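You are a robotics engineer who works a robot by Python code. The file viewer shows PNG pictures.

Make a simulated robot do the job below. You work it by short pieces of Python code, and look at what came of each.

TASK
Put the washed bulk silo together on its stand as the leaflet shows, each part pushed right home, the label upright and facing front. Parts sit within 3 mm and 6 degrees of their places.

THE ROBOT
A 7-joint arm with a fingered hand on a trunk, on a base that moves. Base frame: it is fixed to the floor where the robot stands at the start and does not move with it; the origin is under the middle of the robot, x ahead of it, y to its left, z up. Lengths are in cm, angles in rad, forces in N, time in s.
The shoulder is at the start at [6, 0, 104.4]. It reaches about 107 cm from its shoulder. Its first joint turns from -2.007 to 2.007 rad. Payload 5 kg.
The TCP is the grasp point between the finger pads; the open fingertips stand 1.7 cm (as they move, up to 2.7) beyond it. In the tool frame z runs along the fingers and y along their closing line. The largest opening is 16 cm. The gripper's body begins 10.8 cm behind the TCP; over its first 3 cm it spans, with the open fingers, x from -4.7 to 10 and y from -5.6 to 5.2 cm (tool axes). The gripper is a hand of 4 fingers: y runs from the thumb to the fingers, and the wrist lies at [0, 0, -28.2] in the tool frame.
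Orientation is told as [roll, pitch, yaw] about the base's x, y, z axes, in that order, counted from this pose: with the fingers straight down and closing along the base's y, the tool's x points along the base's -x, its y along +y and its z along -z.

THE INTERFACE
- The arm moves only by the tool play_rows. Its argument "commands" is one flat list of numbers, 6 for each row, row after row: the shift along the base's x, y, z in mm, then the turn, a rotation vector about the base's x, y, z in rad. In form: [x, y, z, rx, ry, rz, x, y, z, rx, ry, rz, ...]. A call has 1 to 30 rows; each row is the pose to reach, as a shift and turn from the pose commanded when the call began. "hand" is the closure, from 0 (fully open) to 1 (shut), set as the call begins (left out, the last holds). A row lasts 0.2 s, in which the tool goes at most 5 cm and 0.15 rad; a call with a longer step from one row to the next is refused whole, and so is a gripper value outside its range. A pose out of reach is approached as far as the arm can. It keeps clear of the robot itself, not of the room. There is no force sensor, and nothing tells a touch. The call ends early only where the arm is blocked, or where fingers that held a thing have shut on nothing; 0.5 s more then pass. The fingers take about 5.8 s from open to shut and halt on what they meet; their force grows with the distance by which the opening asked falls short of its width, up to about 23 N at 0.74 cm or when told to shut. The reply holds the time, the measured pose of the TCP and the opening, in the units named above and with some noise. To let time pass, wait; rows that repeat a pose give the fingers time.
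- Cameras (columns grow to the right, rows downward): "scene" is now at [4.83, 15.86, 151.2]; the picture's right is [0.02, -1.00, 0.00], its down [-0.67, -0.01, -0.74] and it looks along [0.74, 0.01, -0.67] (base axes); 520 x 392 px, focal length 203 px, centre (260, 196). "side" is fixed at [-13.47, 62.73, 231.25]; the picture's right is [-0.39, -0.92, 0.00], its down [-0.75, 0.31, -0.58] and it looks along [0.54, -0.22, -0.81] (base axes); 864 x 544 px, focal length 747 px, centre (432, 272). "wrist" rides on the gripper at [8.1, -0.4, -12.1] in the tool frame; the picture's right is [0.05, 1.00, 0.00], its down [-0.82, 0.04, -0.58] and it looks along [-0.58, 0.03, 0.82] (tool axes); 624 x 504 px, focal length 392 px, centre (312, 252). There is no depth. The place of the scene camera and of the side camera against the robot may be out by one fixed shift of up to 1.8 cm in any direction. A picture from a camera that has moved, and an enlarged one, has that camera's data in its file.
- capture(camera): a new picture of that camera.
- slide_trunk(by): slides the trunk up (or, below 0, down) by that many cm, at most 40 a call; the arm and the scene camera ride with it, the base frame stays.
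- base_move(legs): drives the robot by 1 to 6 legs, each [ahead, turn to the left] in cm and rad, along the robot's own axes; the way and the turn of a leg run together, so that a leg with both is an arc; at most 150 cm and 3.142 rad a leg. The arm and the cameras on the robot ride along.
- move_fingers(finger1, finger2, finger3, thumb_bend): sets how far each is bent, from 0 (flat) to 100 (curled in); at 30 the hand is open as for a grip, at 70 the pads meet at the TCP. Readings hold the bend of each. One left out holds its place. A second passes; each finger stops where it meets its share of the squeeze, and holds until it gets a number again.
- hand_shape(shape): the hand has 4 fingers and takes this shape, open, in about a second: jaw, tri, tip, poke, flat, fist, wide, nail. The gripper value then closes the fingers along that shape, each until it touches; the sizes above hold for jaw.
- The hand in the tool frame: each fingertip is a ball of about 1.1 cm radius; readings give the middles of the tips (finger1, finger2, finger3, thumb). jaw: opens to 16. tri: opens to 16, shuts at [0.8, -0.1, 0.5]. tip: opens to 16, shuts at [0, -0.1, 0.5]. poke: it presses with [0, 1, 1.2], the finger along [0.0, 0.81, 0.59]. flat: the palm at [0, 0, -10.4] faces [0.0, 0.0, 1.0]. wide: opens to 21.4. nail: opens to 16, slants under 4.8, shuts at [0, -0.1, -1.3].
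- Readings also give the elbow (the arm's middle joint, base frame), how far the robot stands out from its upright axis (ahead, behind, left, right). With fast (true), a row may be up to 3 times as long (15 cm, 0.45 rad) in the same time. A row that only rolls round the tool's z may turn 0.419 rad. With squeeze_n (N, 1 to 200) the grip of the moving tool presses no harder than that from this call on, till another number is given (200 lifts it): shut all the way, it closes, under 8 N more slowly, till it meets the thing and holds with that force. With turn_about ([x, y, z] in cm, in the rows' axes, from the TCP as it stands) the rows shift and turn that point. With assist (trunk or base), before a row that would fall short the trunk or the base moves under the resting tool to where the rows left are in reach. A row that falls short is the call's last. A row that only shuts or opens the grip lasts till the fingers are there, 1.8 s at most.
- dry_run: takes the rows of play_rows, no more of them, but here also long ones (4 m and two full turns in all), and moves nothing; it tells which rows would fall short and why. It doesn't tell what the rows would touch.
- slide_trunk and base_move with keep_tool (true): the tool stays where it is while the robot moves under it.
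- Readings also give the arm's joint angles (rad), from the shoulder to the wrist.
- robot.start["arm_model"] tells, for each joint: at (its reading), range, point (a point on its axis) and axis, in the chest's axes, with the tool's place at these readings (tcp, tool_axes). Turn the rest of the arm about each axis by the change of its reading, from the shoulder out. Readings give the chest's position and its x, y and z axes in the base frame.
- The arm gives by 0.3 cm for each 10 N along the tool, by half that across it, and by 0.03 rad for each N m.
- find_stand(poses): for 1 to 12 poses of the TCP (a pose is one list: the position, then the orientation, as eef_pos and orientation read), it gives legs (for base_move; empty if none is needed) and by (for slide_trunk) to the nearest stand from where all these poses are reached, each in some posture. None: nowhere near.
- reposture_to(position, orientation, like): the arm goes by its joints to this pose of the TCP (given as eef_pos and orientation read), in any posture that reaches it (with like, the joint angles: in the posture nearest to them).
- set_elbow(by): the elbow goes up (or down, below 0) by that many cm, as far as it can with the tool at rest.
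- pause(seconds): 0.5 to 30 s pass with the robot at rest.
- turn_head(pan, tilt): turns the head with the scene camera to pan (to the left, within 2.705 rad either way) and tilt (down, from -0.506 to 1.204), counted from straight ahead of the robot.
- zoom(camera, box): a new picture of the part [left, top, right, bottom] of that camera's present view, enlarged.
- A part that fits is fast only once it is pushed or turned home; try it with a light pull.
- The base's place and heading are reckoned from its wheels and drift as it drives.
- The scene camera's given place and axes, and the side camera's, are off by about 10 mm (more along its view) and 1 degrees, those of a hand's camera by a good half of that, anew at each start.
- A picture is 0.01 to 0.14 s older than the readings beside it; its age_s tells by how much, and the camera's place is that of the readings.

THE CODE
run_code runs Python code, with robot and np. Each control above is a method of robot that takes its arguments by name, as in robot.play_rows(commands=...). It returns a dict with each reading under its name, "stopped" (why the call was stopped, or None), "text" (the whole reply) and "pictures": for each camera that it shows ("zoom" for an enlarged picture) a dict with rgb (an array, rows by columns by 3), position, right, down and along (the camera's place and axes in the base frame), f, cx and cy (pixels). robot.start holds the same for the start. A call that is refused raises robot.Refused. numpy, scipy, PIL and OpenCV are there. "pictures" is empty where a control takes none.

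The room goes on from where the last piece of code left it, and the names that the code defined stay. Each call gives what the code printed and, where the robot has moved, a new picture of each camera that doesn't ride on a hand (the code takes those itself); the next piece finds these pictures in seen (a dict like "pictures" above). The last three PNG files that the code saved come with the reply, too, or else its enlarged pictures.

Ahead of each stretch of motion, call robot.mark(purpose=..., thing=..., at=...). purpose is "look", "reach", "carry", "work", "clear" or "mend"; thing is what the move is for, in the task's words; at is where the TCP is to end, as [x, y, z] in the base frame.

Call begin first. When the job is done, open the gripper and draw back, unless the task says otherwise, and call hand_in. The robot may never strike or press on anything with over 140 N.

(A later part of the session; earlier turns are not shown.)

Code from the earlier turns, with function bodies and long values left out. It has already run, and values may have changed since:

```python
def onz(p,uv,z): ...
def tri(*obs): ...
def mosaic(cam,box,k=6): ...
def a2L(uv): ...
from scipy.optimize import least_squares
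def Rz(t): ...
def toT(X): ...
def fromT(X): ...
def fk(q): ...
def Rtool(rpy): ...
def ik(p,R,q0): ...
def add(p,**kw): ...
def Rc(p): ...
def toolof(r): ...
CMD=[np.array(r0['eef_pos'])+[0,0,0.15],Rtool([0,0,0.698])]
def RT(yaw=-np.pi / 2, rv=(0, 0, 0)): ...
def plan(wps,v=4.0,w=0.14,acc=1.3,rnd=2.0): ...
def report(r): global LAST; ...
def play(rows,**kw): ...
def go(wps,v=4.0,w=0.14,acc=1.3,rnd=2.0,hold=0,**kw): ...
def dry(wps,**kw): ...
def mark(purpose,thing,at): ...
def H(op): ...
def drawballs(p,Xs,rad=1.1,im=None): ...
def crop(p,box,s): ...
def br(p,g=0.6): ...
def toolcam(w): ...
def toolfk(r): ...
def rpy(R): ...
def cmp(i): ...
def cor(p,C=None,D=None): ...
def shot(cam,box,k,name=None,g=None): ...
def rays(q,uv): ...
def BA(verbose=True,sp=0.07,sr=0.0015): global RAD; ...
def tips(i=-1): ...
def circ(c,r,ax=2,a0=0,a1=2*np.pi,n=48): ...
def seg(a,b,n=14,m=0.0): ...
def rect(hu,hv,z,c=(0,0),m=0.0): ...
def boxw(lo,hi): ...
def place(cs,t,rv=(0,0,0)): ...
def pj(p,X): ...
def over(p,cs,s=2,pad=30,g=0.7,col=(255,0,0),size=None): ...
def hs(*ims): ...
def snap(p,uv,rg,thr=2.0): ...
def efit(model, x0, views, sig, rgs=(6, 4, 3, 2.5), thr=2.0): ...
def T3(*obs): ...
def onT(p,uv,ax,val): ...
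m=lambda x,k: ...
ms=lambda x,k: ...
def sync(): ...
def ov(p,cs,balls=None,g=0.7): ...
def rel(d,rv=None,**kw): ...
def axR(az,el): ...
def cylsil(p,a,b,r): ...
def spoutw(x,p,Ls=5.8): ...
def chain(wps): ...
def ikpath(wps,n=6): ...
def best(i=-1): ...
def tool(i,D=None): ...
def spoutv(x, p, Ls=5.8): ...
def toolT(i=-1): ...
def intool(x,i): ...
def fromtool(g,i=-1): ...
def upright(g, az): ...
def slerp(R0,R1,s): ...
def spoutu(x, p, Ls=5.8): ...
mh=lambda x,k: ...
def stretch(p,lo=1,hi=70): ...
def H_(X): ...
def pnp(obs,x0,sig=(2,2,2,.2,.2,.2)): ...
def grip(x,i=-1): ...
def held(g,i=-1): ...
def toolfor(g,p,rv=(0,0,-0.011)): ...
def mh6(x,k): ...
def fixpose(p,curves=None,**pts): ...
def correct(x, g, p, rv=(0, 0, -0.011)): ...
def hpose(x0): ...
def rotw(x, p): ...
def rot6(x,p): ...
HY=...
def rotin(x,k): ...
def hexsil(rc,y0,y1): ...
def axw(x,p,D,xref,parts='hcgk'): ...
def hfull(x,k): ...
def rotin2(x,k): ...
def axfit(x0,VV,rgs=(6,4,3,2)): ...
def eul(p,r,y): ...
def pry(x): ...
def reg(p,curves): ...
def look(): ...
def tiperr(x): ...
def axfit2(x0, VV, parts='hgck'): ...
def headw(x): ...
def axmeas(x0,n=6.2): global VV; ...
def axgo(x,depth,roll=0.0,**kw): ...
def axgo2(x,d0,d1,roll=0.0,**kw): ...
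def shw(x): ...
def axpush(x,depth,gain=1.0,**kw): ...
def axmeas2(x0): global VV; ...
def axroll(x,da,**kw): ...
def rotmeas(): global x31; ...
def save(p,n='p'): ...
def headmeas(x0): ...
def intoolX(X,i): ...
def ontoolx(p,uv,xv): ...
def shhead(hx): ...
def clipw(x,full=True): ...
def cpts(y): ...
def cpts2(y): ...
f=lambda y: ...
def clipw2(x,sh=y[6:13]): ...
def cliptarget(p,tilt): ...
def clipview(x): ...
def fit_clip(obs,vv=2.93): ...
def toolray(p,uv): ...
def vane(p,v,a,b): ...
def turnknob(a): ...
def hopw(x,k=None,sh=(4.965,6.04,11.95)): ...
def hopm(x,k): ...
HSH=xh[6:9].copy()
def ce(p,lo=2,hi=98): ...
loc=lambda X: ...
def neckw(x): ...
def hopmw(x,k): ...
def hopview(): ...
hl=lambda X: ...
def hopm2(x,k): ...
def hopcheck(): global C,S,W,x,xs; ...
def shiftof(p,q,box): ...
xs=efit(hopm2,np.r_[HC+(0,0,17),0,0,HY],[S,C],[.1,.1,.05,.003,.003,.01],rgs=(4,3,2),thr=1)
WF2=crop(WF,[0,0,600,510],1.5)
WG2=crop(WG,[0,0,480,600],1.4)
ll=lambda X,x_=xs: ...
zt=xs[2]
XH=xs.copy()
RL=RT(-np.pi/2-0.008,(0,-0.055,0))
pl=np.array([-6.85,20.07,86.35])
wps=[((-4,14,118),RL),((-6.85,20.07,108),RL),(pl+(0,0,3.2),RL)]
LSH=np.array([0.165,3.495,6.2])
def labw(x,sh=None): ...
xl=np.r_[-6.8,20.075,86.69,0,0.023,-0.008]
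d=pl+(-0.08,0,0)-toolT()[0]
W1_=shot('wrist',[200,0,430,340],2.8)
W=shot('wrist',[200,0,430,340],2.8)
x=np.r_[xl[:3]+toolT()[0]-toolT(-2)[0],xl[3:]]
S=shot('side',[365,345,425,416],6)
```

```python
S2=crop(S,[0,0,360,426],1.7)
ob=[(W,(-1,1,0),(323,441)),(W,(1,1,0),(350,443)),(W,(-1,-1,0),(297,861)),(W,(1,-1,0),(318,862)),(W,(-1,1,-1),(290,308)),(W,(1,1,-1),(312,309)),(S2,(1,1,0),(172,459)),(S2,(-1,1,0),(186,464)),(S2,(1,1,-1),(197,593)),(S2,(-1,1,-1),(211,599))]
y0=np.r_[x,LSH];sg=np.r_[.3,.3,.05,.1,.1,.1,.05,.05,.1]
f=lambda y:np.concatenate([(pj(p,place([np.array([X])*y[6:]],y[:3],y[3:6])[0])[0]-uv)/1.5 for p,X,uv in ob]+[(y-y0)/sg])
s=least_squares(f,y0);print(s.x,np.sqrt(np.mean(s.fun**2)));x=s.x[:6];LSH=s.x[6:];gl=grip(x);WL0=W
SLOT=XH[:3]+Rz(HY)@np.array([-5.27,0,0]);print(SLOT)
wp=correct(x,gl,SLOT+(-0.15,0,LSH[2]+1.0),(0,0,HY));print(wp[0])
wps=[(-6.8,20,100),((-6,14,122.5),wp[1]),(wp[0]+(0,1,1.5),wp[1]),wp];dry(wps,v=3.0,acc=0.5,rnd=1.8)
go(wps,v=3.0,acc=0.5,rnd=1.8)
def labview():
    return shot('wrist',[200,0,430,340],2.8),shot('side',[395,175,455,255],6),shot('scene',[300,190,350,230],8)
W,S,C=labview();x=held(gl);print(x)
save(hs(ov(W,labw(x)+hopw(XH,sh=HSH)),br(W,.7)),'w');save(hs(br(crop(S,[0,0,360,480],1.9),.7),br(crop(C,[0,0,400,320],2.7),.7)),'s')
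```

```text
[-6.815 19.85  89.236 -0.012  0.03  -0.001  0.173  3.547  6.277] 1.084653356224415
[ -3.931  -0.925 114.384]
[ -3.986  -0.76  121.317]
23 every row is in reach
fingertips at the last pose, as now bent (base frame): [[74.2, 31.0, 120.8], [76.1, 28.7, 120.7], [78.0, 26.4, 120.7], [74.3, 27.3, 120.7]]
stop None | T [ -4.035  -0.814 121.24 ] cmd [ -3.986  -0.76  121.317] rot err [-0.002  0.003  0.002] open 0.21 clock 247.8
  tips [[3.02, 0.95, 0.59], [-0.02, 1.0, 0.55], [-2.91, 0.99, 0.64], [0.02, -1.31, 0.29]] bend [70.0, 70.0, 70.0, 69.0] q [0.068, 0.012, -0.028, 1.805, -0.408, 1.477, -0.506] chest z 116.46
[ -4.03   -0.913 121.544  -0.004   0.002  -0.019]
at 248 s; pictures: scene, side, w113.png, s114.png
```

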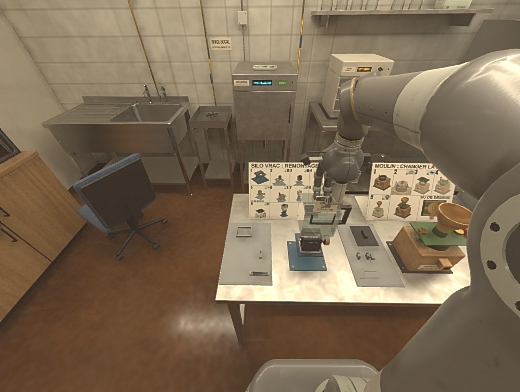

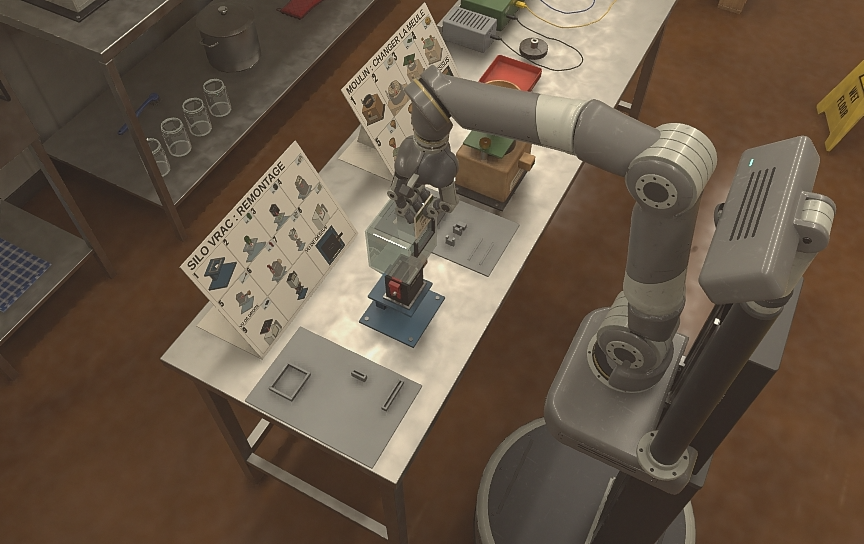

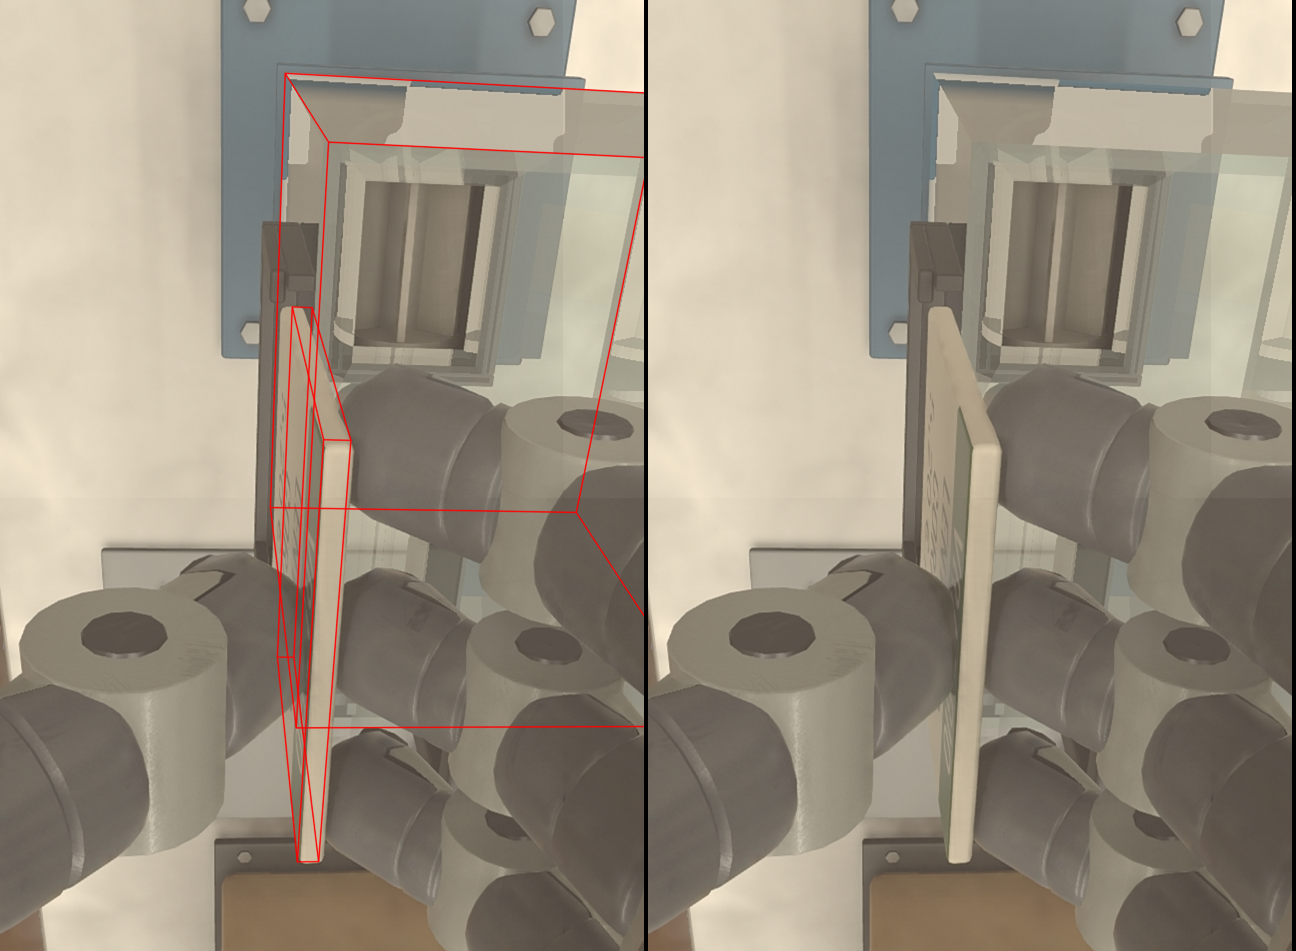

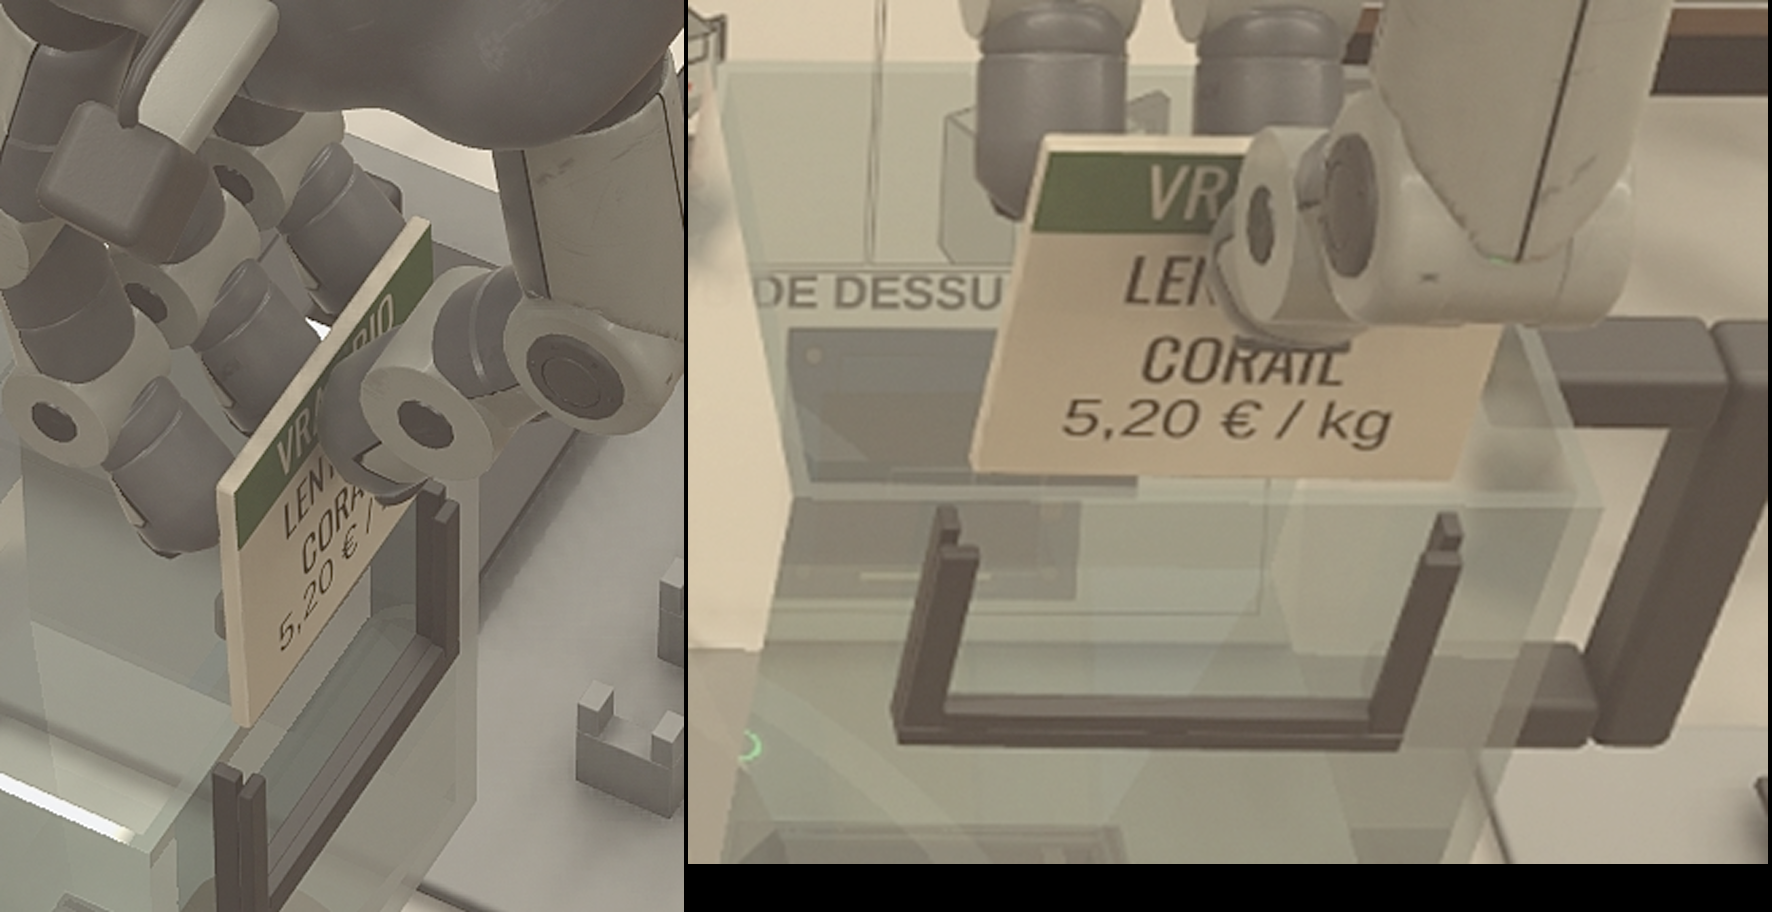

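```python
FP=np.array([3.56,3.84,5.52,5.76,3.3])
def framew(x=None,P=None):
    x=XH if x is None else x;vi,vo,u1,u2,vs=FP if P is None else P;cs=[]
    for s_ in(1,-1):
        cs+=boxw((-u1,min(s_*vi,s_*vo),-4.36),(-5.0,max(s_*vi,s_*vo),0))+boxw((-u2,min(s_*vs,s_*vo),-4.36),(-u1,max(s_*vs,s_*vo),-.4))
    return place(cs,x[:3],x[3:6])
def fedges(k,x=None,P=None):
    x=XH if x is None else x;vi,vo,u1,u2,vs=FP if P is None else P
    V=lambda u,v,z0,z1:seg((u,v,z0),(u,v,z1),10)
    if k==0: cs=[V(-u2,vo,-.7,-4.4),seg((-u2,vo-.3,-4.0),(-u2,-2,-4.0),10),seg((-u2+.1,vo,-4.66),(-5.1,vo,-4.66),6),seg((-5,5.8,0),(-5,3.7,0),10),seg((-4.8,6,0),(0,6,0),10)]
    if k==1: cs=[V(-5.0,vo,-.3,-4.3),V(-u2,-vo,-.8,-4.4),seg((-u2,3.5,-4.66),(-u2,-3.5,-4.66),10),V(-u2,vs,-.7,-2.5),seg((-4.5,6,0),(-1,6,0),10)]
    if k==2: cs=[V(-5.0,vo,-.5,-4.3),V(-u2,-vo,-.8,-3.3),seg((-u2,3.5,-4.66),(-u2,-3.5,-4.66),10),V(-u2,vs,-.7,-3),V(-5.0,-vi,-.5,-3.3),seg((-5,5.7,0),(-5,4,0),6),seg((-5,-5.7,0),(-5,-4.2,0),6)]
    return place(cs,x[:3],x[3:6])
def ledges(x,k,sh=None,zmin=-99):
    a,b,h=LSH if sh is None else sh
    V=lambda u,v,z0,z1:seg((u,v,z0),(u,v,max(z1,zmin)),12)
    if k==0: cs=[V(a,b,-.3,-h+.3),seg((a,b-.3,0),(a,-b+.3,0)),seg((-a,b-.3,0),(-a,-b+.3,0)),seg((-.08,-b,0),(.08,-b,0),4)]+([seg((-a,b-.2,-h),(-a,-1,-h)),seg((-.08,b,-h),(.08,b,-h),4)] if zmin<-h else [])
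    if k==1: cs=[V(a,b,-.3,-h+.3),seg((a,b-.3,0),(a,-b+.3,0)),V(-a,-b,-.2,-1.0)[::3],seg((-.08,-b,0),(.08,-b,0),4)]+([seg((-a,b-.2,-h),(-a,-1,-h))] if zmin<-h else [])
    if k==2: cs=[V(a,b,-.3,-h+.4),seg((a,b-.3,0),(a,1,0),8),V(-a,-b,-3.6,-h+.3)]+([seg((-a,b-.3,-h),(-a,-b+.3,-h))] if zmin<-h else [])
    return place(cs,x[:3],x[3:6])
S2=crop(S,[0,0,360,480],1.9);C2=crop(C,[0,0,400,320],2.7)
for k,p in enumerate((W,S,C)): reg(p,fedges(k))
x0=x.copy();x0[4]+=0.03
y=efit(lambda y,k:ledges(y,k,y[6:9]),np.r_[x0,LSH],[W,S,C],[.3,.3,.3,.05,.05,.05,.05,.1,.1],rgs=(4,3,2),thr=1)
def labrep(y,sh):
    P=place([np.array([[0,sh[1],-sh[2]],[0,-sh[1],-sh[2]],[0,0,0]])],y[:3],y[3:6])[0];print('label bottom L,R, top',((P-XH[:3])@Rz(HY)).round(3).tolist())
labrep(y,y[6:9])
save(hs(*[over(p,fedges(k)+ledges(y,k,y[6:9]),size=800,pad=10) for k,p in enumerate((W,S,C))]),'o')
```

```text
reg [ 0.316 -0.306]
reg [0.627 1.167]
reg [-0.103  1.006]
fit [ -3.963  -0.97  121.552   0.005   0.034  -0.013   0.183   3.541   6.364] [(62, 0.17), (17, 1.39), (36, 0.27)]
label bottom L,R, top [[-5.532, 3.525, 0.825], [-5.501, -3.557, 0.791], [-5.301, -0.045, 7.168]]
at 248 s; pictures: o115.png
```

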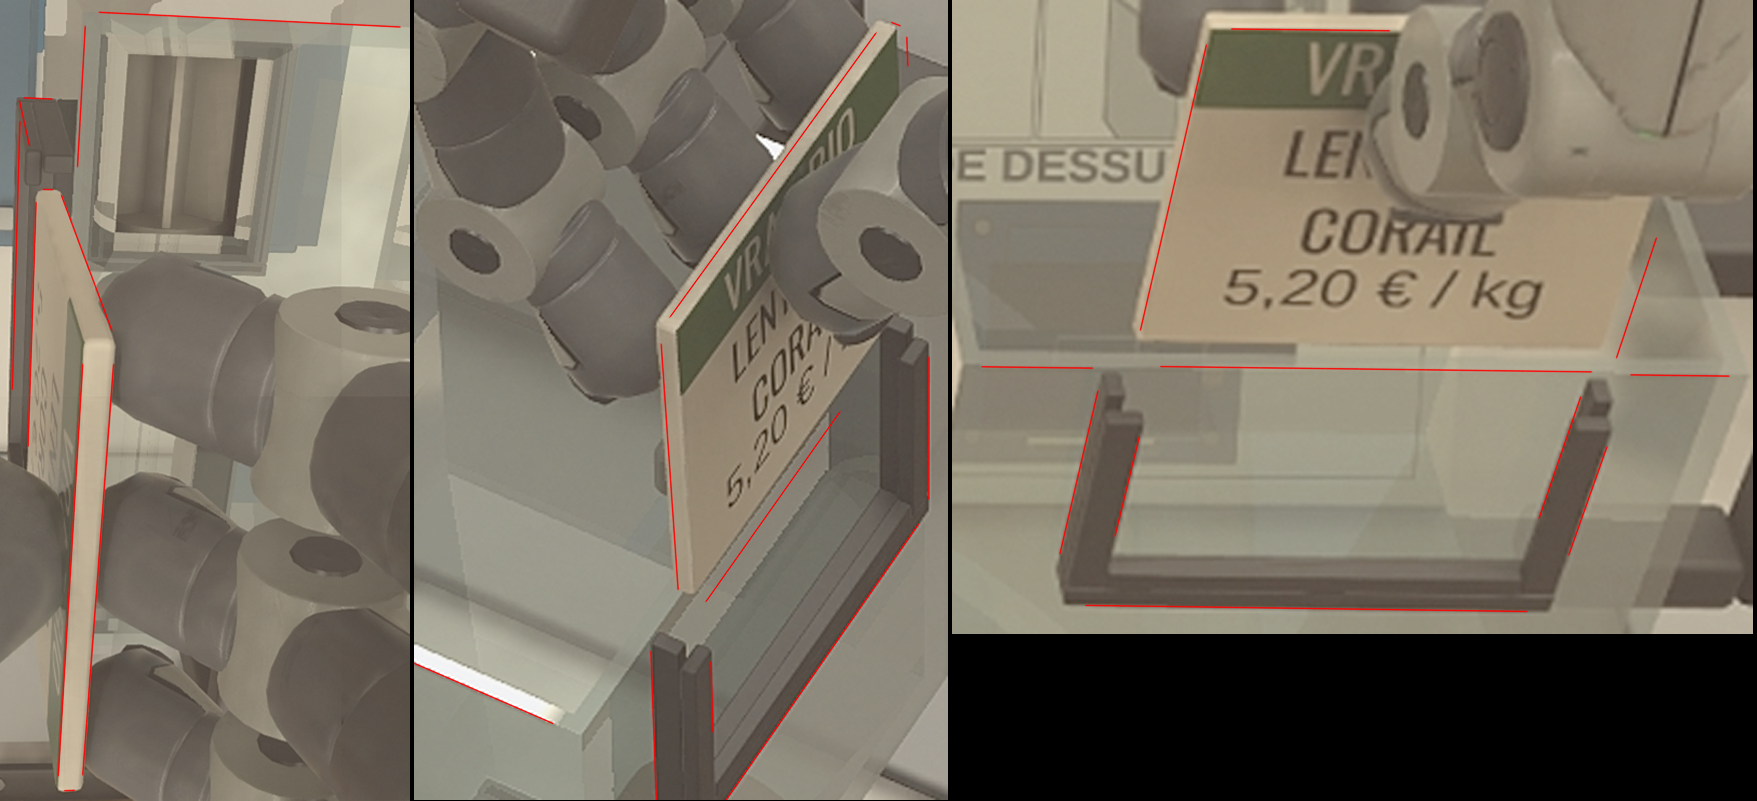

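```python
S2=crop(S,[0,0,360,480],1.9);C2=crop(C,[0,0,400,320],2.7)
ob=[(W,(-1,1,0),(325,441)),(W,(1,1,0),(352,443)),(W,(-1,-1,0),(301,861)),(W,(1,-1,0),(323,862)),(W,(-1,1,-1),(281,307)),(W,(1,1,-1),(302,308)),
(S2,(1,1,0),(216,487)),(S2,(-1,1,0),(234,494)),(S2,(1,-1,0),(416,215)),(S2,(-1,-1,0),(432,222)),(S2,(1,1,-1),(232,720)),(S2,(-1,1,-1),(247,727)),
(C2,(1,1,0),(353,135)),(C2,(-1,1,0),(359,151)),(C2,(-1,1,-1),(286,471)),(C2,(-1,-1,-1),(765,481))]
y0=y.copy();sg=np.r_[1,1,1,.1,.1,.1,.05,.3,.5]
f=lambda y:np.concatenate([(pj(p,place([np.array([X])*y[6:]],y[:3],y[3:6])[0])[0]-uv)/1.5 for p,X,uv in ob]+[(y-y0)/sg])
s=least_squares(f,y0);print(s.x,np.sqrt(np.mean(s.fun**2)));labrep(s.x,s.x[6:])
y=efit(lambda y,k:ledges(y,k,y[6:9]),s.x,[W,S,C],[.3,.3,.3,.05,.05,.05,.05,.1,.1],rgs=(3,2,2),thr=1);labrep(y,y[6:9])
save(hs(*[over(p,fedges(k)+ledges(y,k,y[6:9]),size=800,pad=10) for k,p in enumerate((W,S,C))]),'o')
print('posts in scene',[ll(onT(C2,uv,2,XH[2])).tolist() for uv in((247,507),(267,507),(747,511),(768,511))])
```

```text
[ -3.991  -0.75  121.86    0.004   0.034  -0.016   0.171   3.469   6.104] 0.7038395109711658
label bottom L,R, top [[-5.545, 3.664, 1.388], [-5.533, -3.274, 1.364], [-5.333, 0.174, 7.476]]
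fit [ -3.997  -0.74  121.894   0.005   0.035  -0.013   0.18    3.467   6.119] [(60, 0.21), (48, 0.52), (46, 0.27)]
label bottom L,R, top [[-5.574, 3.678, 1.411], [-5.539, -3.256, 1.38], [-5.339, 0.184, 7.51]]
posts in scene [[-5.105, 3.895, -0.0], [-5.1, 3.598, 0.0], [-5.063, -3.504, 0.0], [-5.058, -3.815, 0.0]]
at 248 s; pictures: o116.png
```

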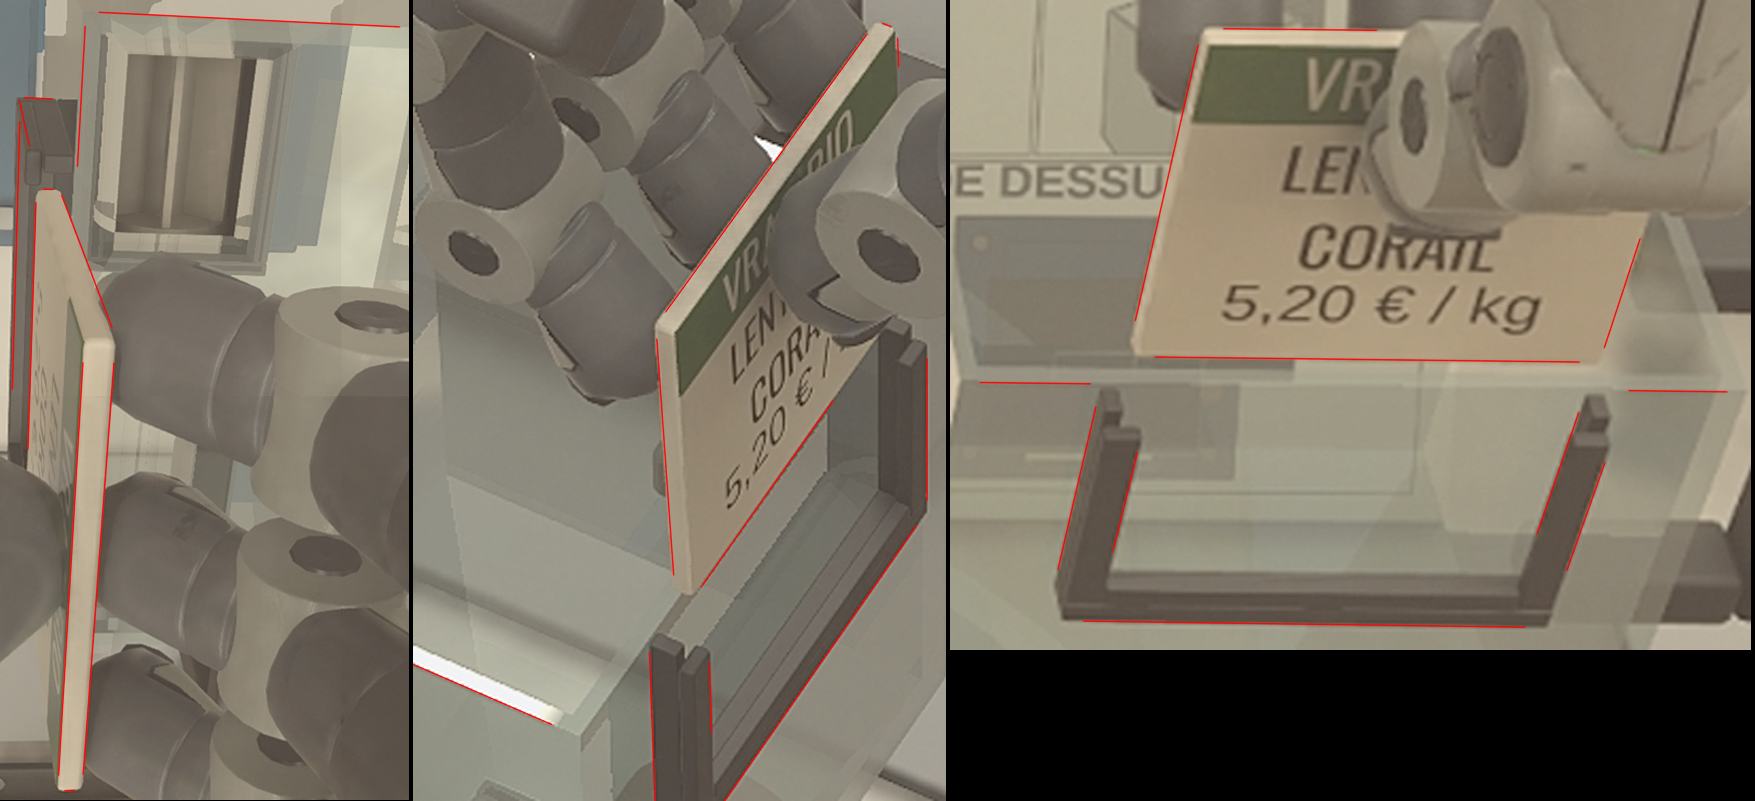

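```python
LSH=np.array([0.175,3.467,6.11]);gl=grip(y[:6])
def labto(u,v,zb,x): return correct(x,gl,XH[:3]+Rz(HY)@np.array([u,v,zb+LSH[2]]),(0,0,HY))
wp=labto(-5.33,0.02,0.25,y[:6]);print(wp[0]-toT(CMD[0]))
go([wp],v=0.5,w=0.02,acc=0.3)
def labcheck(zmin=-99,rgs=(4,3,2),show=True):
    global W,S,C,y,gl
    W,S,C=labview()
    for k,p in enumerate((W,S,C)): reg(p,fedges(k))
    x=held(gl);labrep(x,LSH)
    y=efit(lambda y,k:ledges(y,k,LSH,zmin),x,[W,S,C],[.3,.3,.3,.05,.05,.05],rgs=rgs,thr=1);labrep(y,LSH);gl=grip(y)
    if show: save(hs(*[over(p,fedges(k)+ledges(y,k,LSH,zmin),size=800,pad=10) for k,p in enumerate((W,S,C))]),'o')
labcheck()
Wz=shot('wrist',[270,70,340,150],6);save(hs(br(crop(Wz,[0,0,420,480],1.7),.6),br(crop(C,[60,140,340,290],3.6),.6)),'z')
```

```text
[ 0.029 -0.168 -1.149]
stop None | T [ -3.971  -0.971 120.05 ] cmd [ -3.957  -0.928 120.169] rot err [0.004 0.003 0.   ] open 0.21 clock 249.0
  tips [[3.02, 0.95, 0.59], [-0.02, 1.0, 0.55], [-2.91, 0.99, 0.64], [0.02, -1.31, 0.29]] bend [70.0, 70.0, 70.0, 69.0] q [0.072, -0.007, -0.031, 1.859, -0.372, 1.389, -0.471] chest z 116.46
reg [1.529 3.085]
reg [0.64  1.165]
reg [-0.244  0.978]
label bottom L,R, top [[-5.331, 3.479, 0.249], [-5.367, -3.454, 0.211], [-5.348, -0.021, 6.34]]
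fit [ -3.96   -0.912 120.719   0.01    0.003  -0.021] [(31, 1.09), (48, 0.61), (46, 0.25)]
label bottom L,R, top [[-5.306, 3.539, 0.26], [-5.329, -3.395, 0.192], [-5.3, 0.012, 6.336]]
at 249 s; pictures: scene, side, o117.png, z118.png
```

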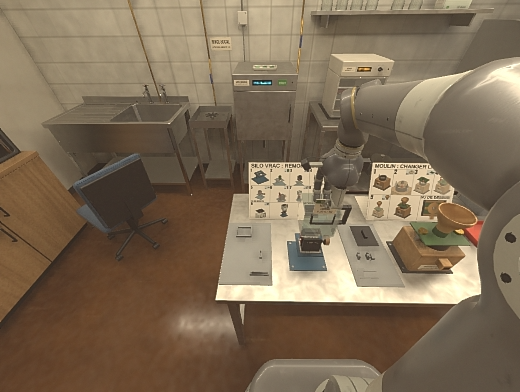

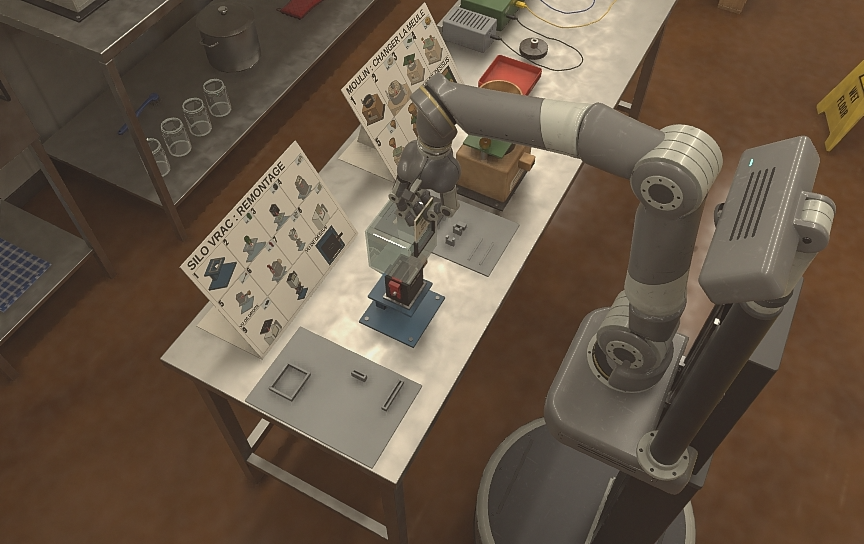

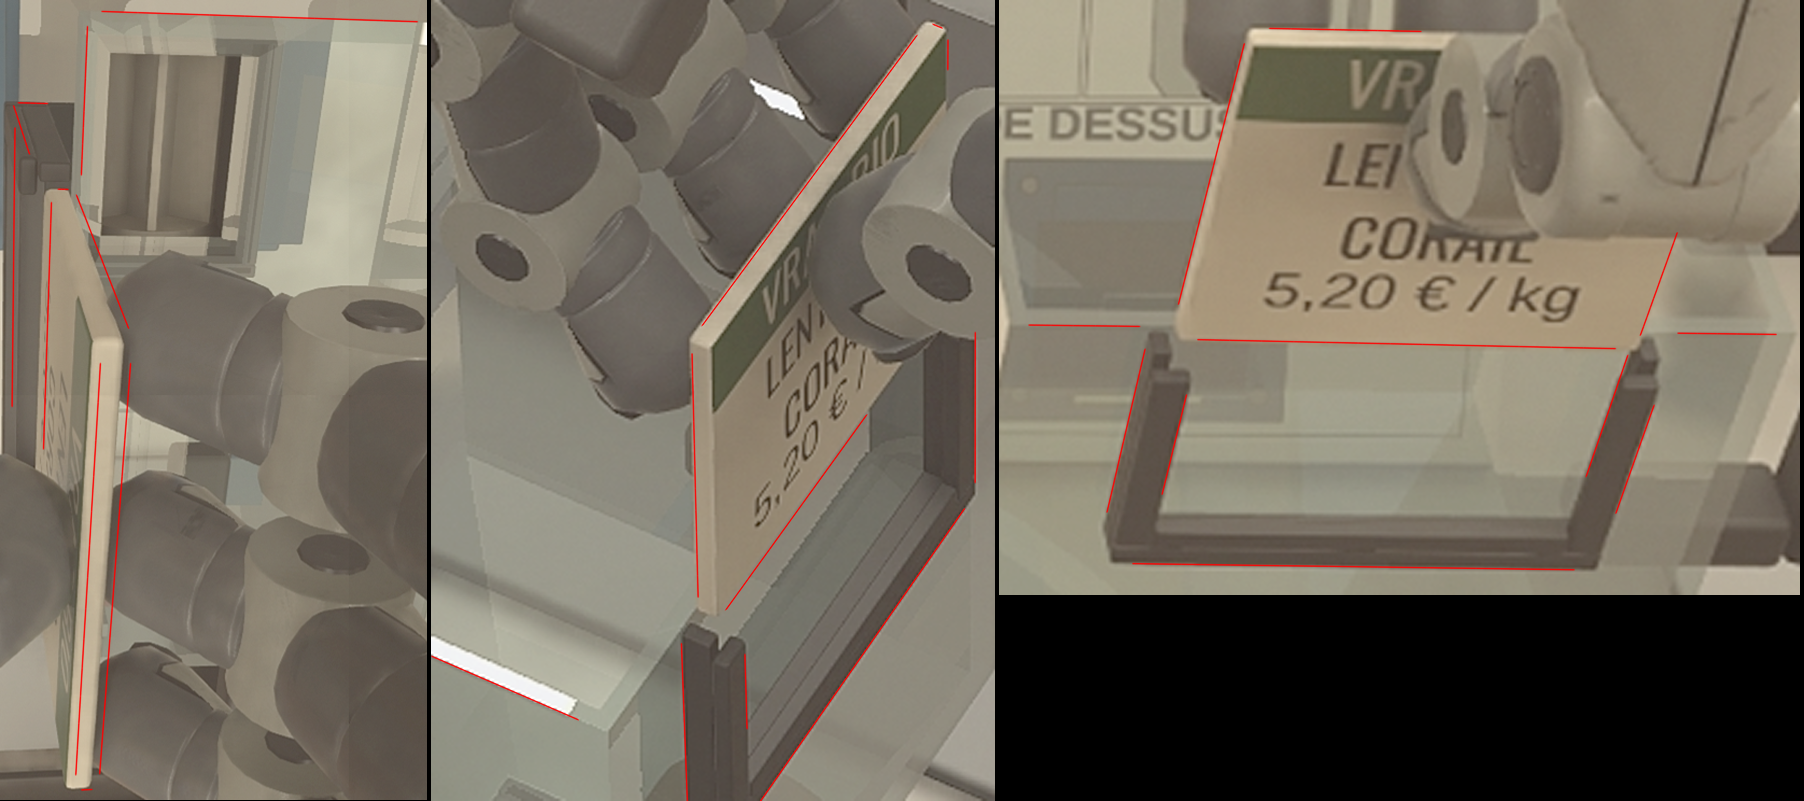

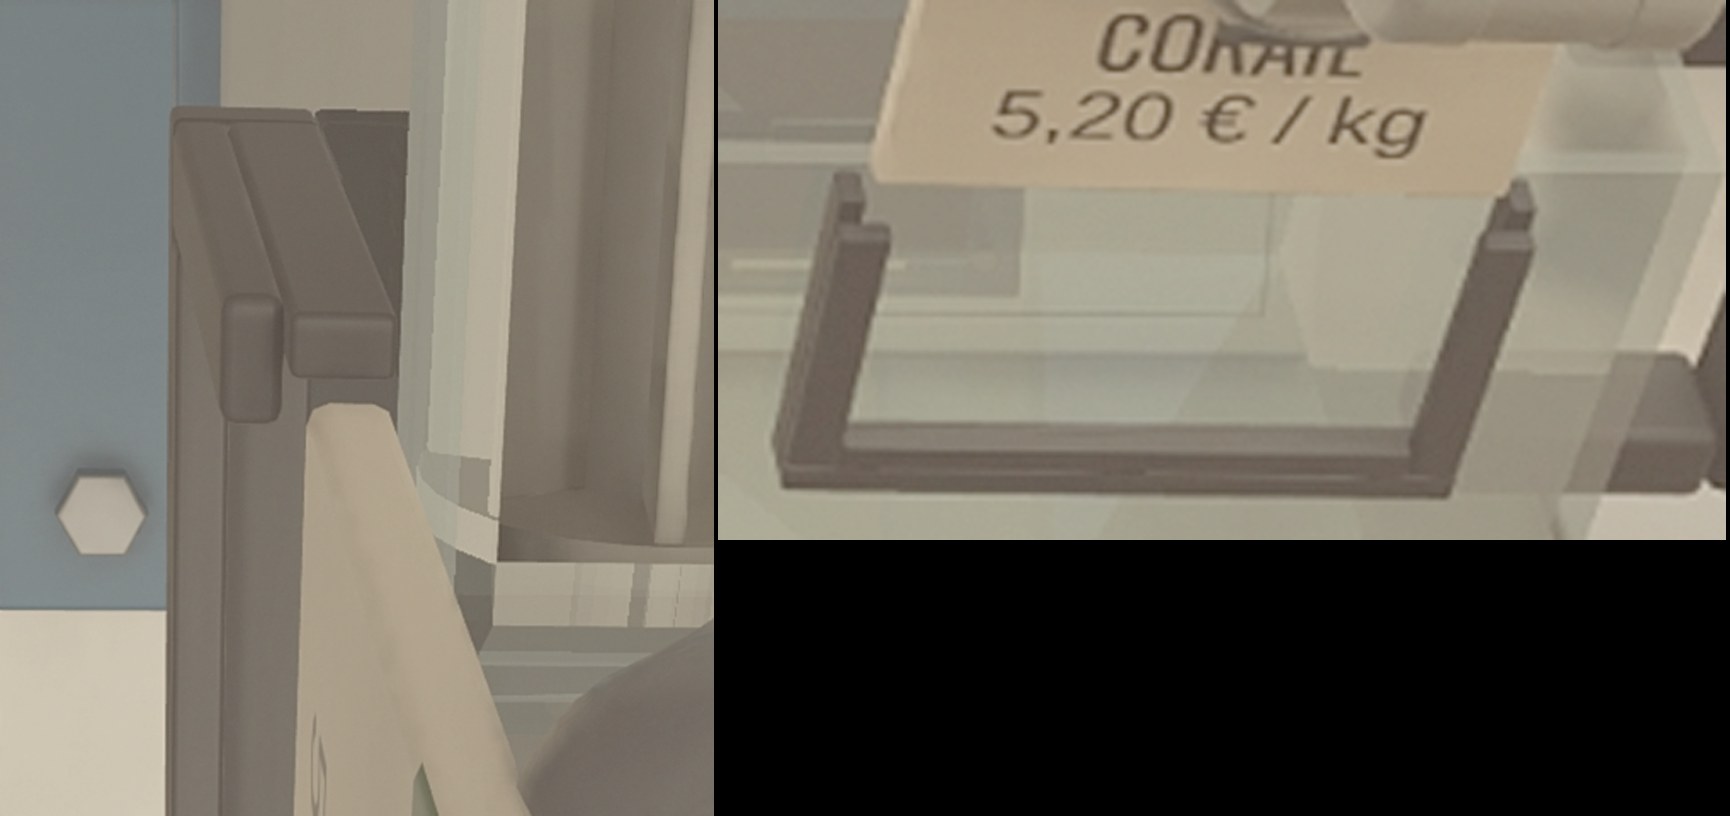

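```python
gl0=gl
mark('work','label',toT(CMD[0])+(0,0,-4.7))
rel((0,0,-1.1),(-0.007,0,0),v=0.25,acc=0.2)
def labz():
    Wz=shot('wrist',[270,70,350,175],6);C=shot('scene',[300,190,350,230],8);S=shot('side',[400,195,445,255],6)
    save(hs(br(crop(Wz,[0,0,480,630],1.2),.6),br(crop(C,[60,60,340,290],3),.6),br(crop(S,[0,0,270,360],1.8),.6)),'z');labrep(held(gl),LSH)
labz()
```

```text
stop None | T [ -4.022  -1.111 118.96 ] cmd [ -3.957  -0.928 119.069] rot err [ 0.001  0.001 -0.001] open 0.21 clock 250.4
  tips [[3.02, 0.95, 0.59], [-0.02, 1.0, 0.55], [-2.91, 0.99, 0.64], [0.02, -1.31, 0.29]] bend [70.0, 70.0, 70.0, 69.0] q [0.068, -0.003, -0.028, 1.883, -0.368, 1.351, -0.45] chest z 116.46
label bottom L,R, top [[-5.338, 3.475, -0.84], [-5.356, -3.458, -0.842], [-5.337, 0.007, 5.269]]
at 250 s; pictures: scene, side, z119.png
```

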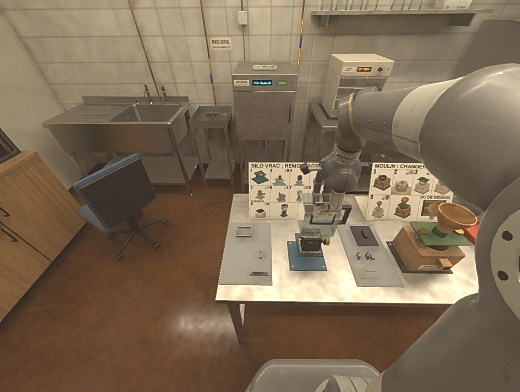

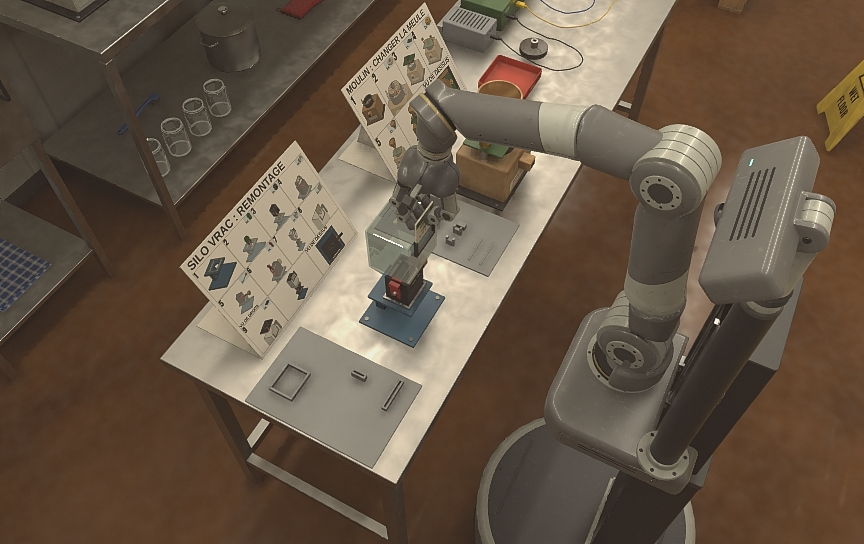

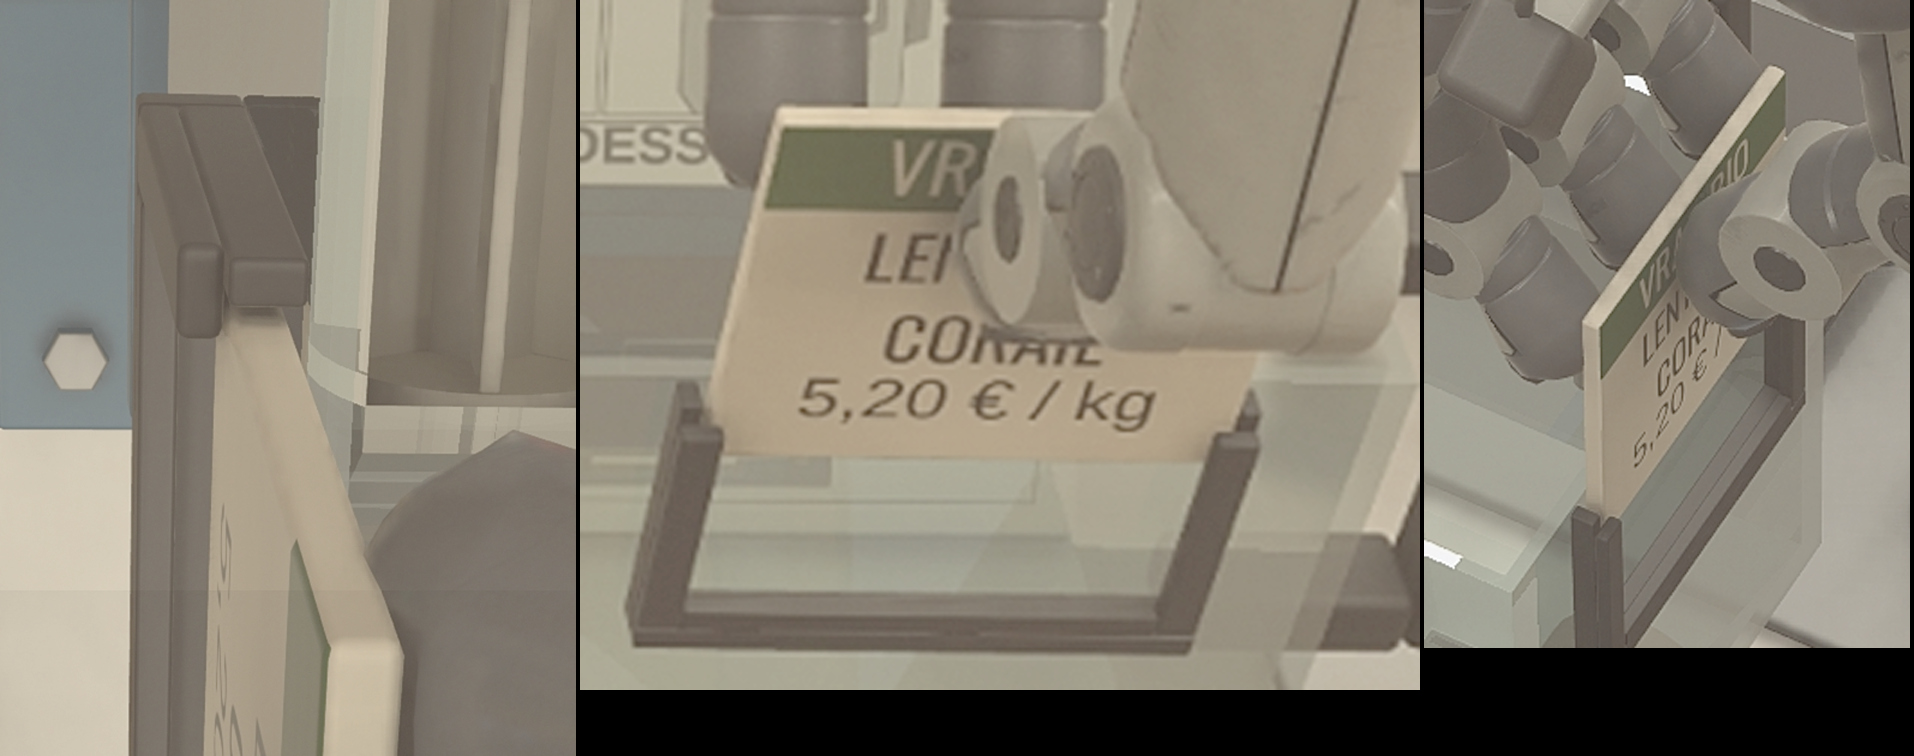

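```python
rel((0.06,0,-3.08),v=0.6,acc=0.25)
labz();print([toT(t) for t in tips()],toolT()[0])
```

```text
stop None | T [ -3.903  -0.858 115.85 ] cmd [ -3.897  -0.928 115.989] rot err [ 0.001  0.001 -0.001] open 0.21 clock 252.3
  tips [[3.02, 0.95, 0.59], [-0.02, 1.0, 0.55], [-2.91, 0.99, 0.64], [0.02, -1.31, 0.29]] bend [70.0, 70.0, 70.0, 69.0] q [0.068, 0.017, -0.03, 1.941, -0.333, 1.255, -0.419] chest z 116.46
label bottom L,R, top [[-5.286, 3.522, -3.95], [-5.305, -3.412, -3.957], [-5.287, 0.048, 2.157]]
[array([ -2.838,   2.061, 115.451]), array([ -2.885,  -0.979, 115.485]), array([ -2.972,  -3.868, 115.383]), array([ -5.207,  -0.869, 115.47 ])] [ -3.942  -0.929 115.913]
at 252 s; pictures: scene, side, z120.png
```

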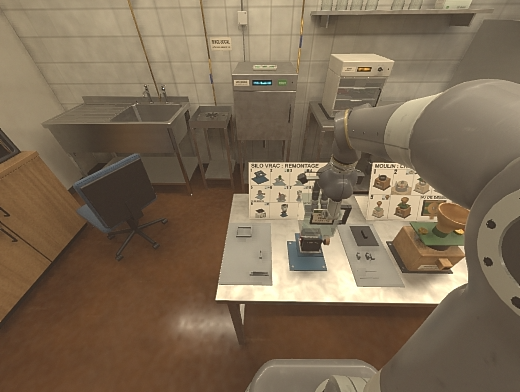

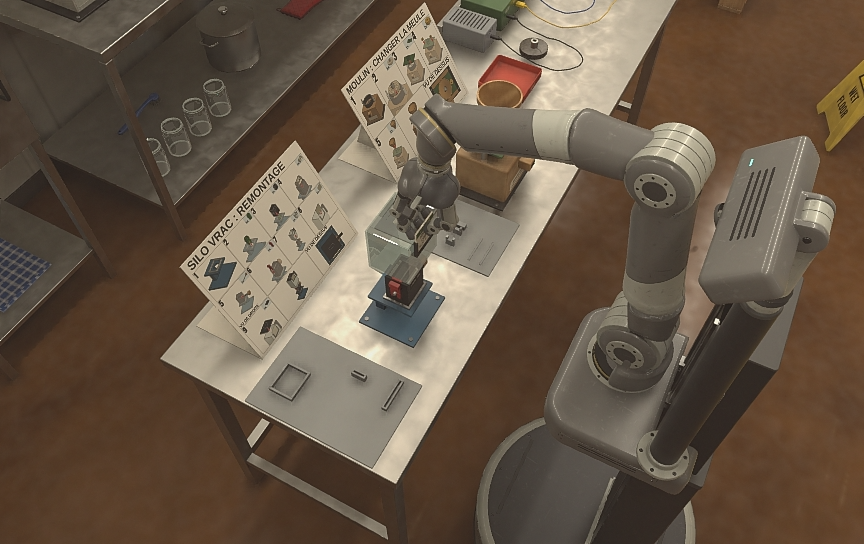

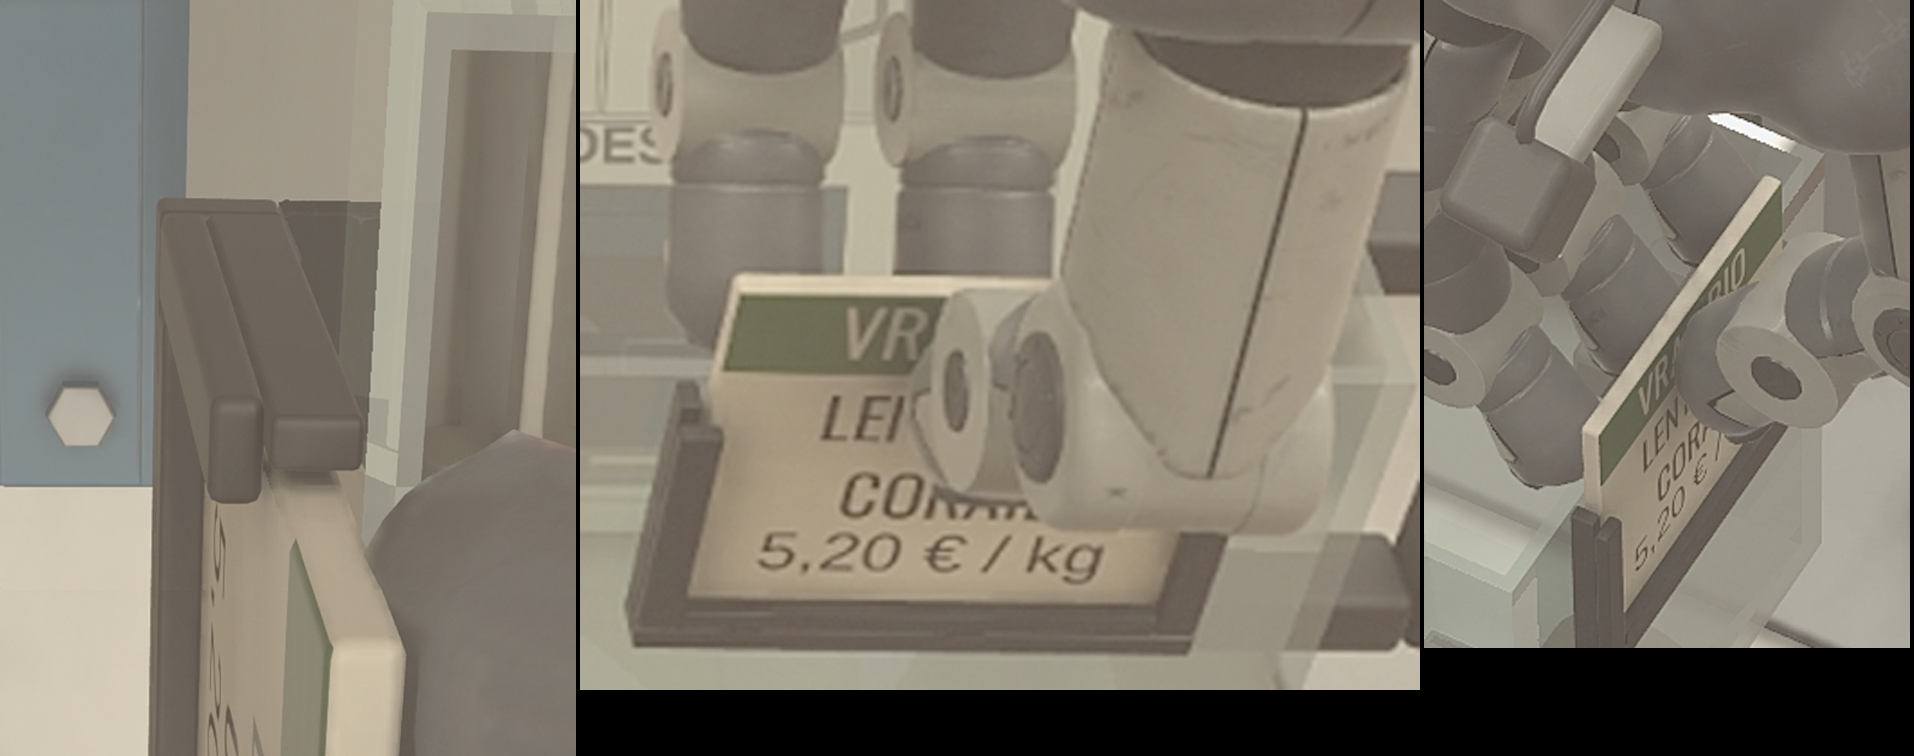

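```python
rel((0.02,0,-0.12),v=0.3,acc=0.3)
play(np.zeros(6),hand=H(1.6))
labz()
W,S,C=labview()
for k,p in((1,S),(2,C)): reg(p,fedges(k)[:3])
def ltop(x,k):
    a,b,h=LSH
    cs=[seg((a,b,-.2),(a,b,-1.3),8),seg((a,b-.3,0),(a,[-b+.3,1.0][k],0))]+([seg((-.08,-b,0),(.08,-b,0),4),seg((-a,-b,-.2),(-a,-b,-1),4)] if k==0 else [])
    return place(cs,x[:3],x[3:6])
yl=efit(ltop,np.r_[XH[:3]+Rz(HY)@np.array([-5.26,0.03,1.75]),0,0,HY],[S,C],[.2,.2,.3,.01,.01,.01],rgs=(5,3,2),thr=1);labrep(yl,LSH)
save(hs(*[over(p,ltop(yl,k),size=700,pad=20) for k,p in enumerate((S,C))]),'o')
```

```text
stop None | T [ -3.87   -0.912 115.61 ] cmd [ -3.877  -0.928 115.869] rot err [ 0.001  0.001 -0.001] open 0.21 clock 252.9
  tips [[3.02, 0.95, 0.59], [-0.02, 1.0, 0.55], [-2.91, 0.99, 0.64], [0.02, -1.31, 0.29]] bend [70.0, 70.0, 70.0, 69.0] q [0.068, 0.017, -0.03, 1.943, -0.333, 1.251, -0.417] chest z 116.46
stop None | T [ -3.884  -0.913 115.61 ] cmd [ -3.877  -0.928 115.869] rot err [ 0.001  0.001 -0.001] open 1.51 clock 254.1
  tips [[3.06, 1.71, 0.72], [-0.08, 1.81, 0.73], [-3.0, 1.77, 0.73], [-0.06, -2.03, 0.49]] bend [66.0, 66.0, 66.0, 66.0] q [0.068, 0.017, -0.03, 1.943, -0.333, 1.251, -0.417] chest z 116.46
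label bottom L,R, top [[-5.293, 3.503, -4.097], [-5.312, -3.431, -4.102], [-5.298, 0.031, 2.01]]
reg [0.391 1.718]
reg [-0.212  1.198]
fit [ -3.794  -1.129 115.932  -0.042   0.002  -0.027] [(29, 0.41), (22, 0.51)]
label bottom L,R, top [[-5.109, 3.008, -4.701], [-5.17, -3.92, -4.412], [-5.129, -0.201, 1.548]]
at 254 s; pictures: scene, side, z121.png, o122.png
```

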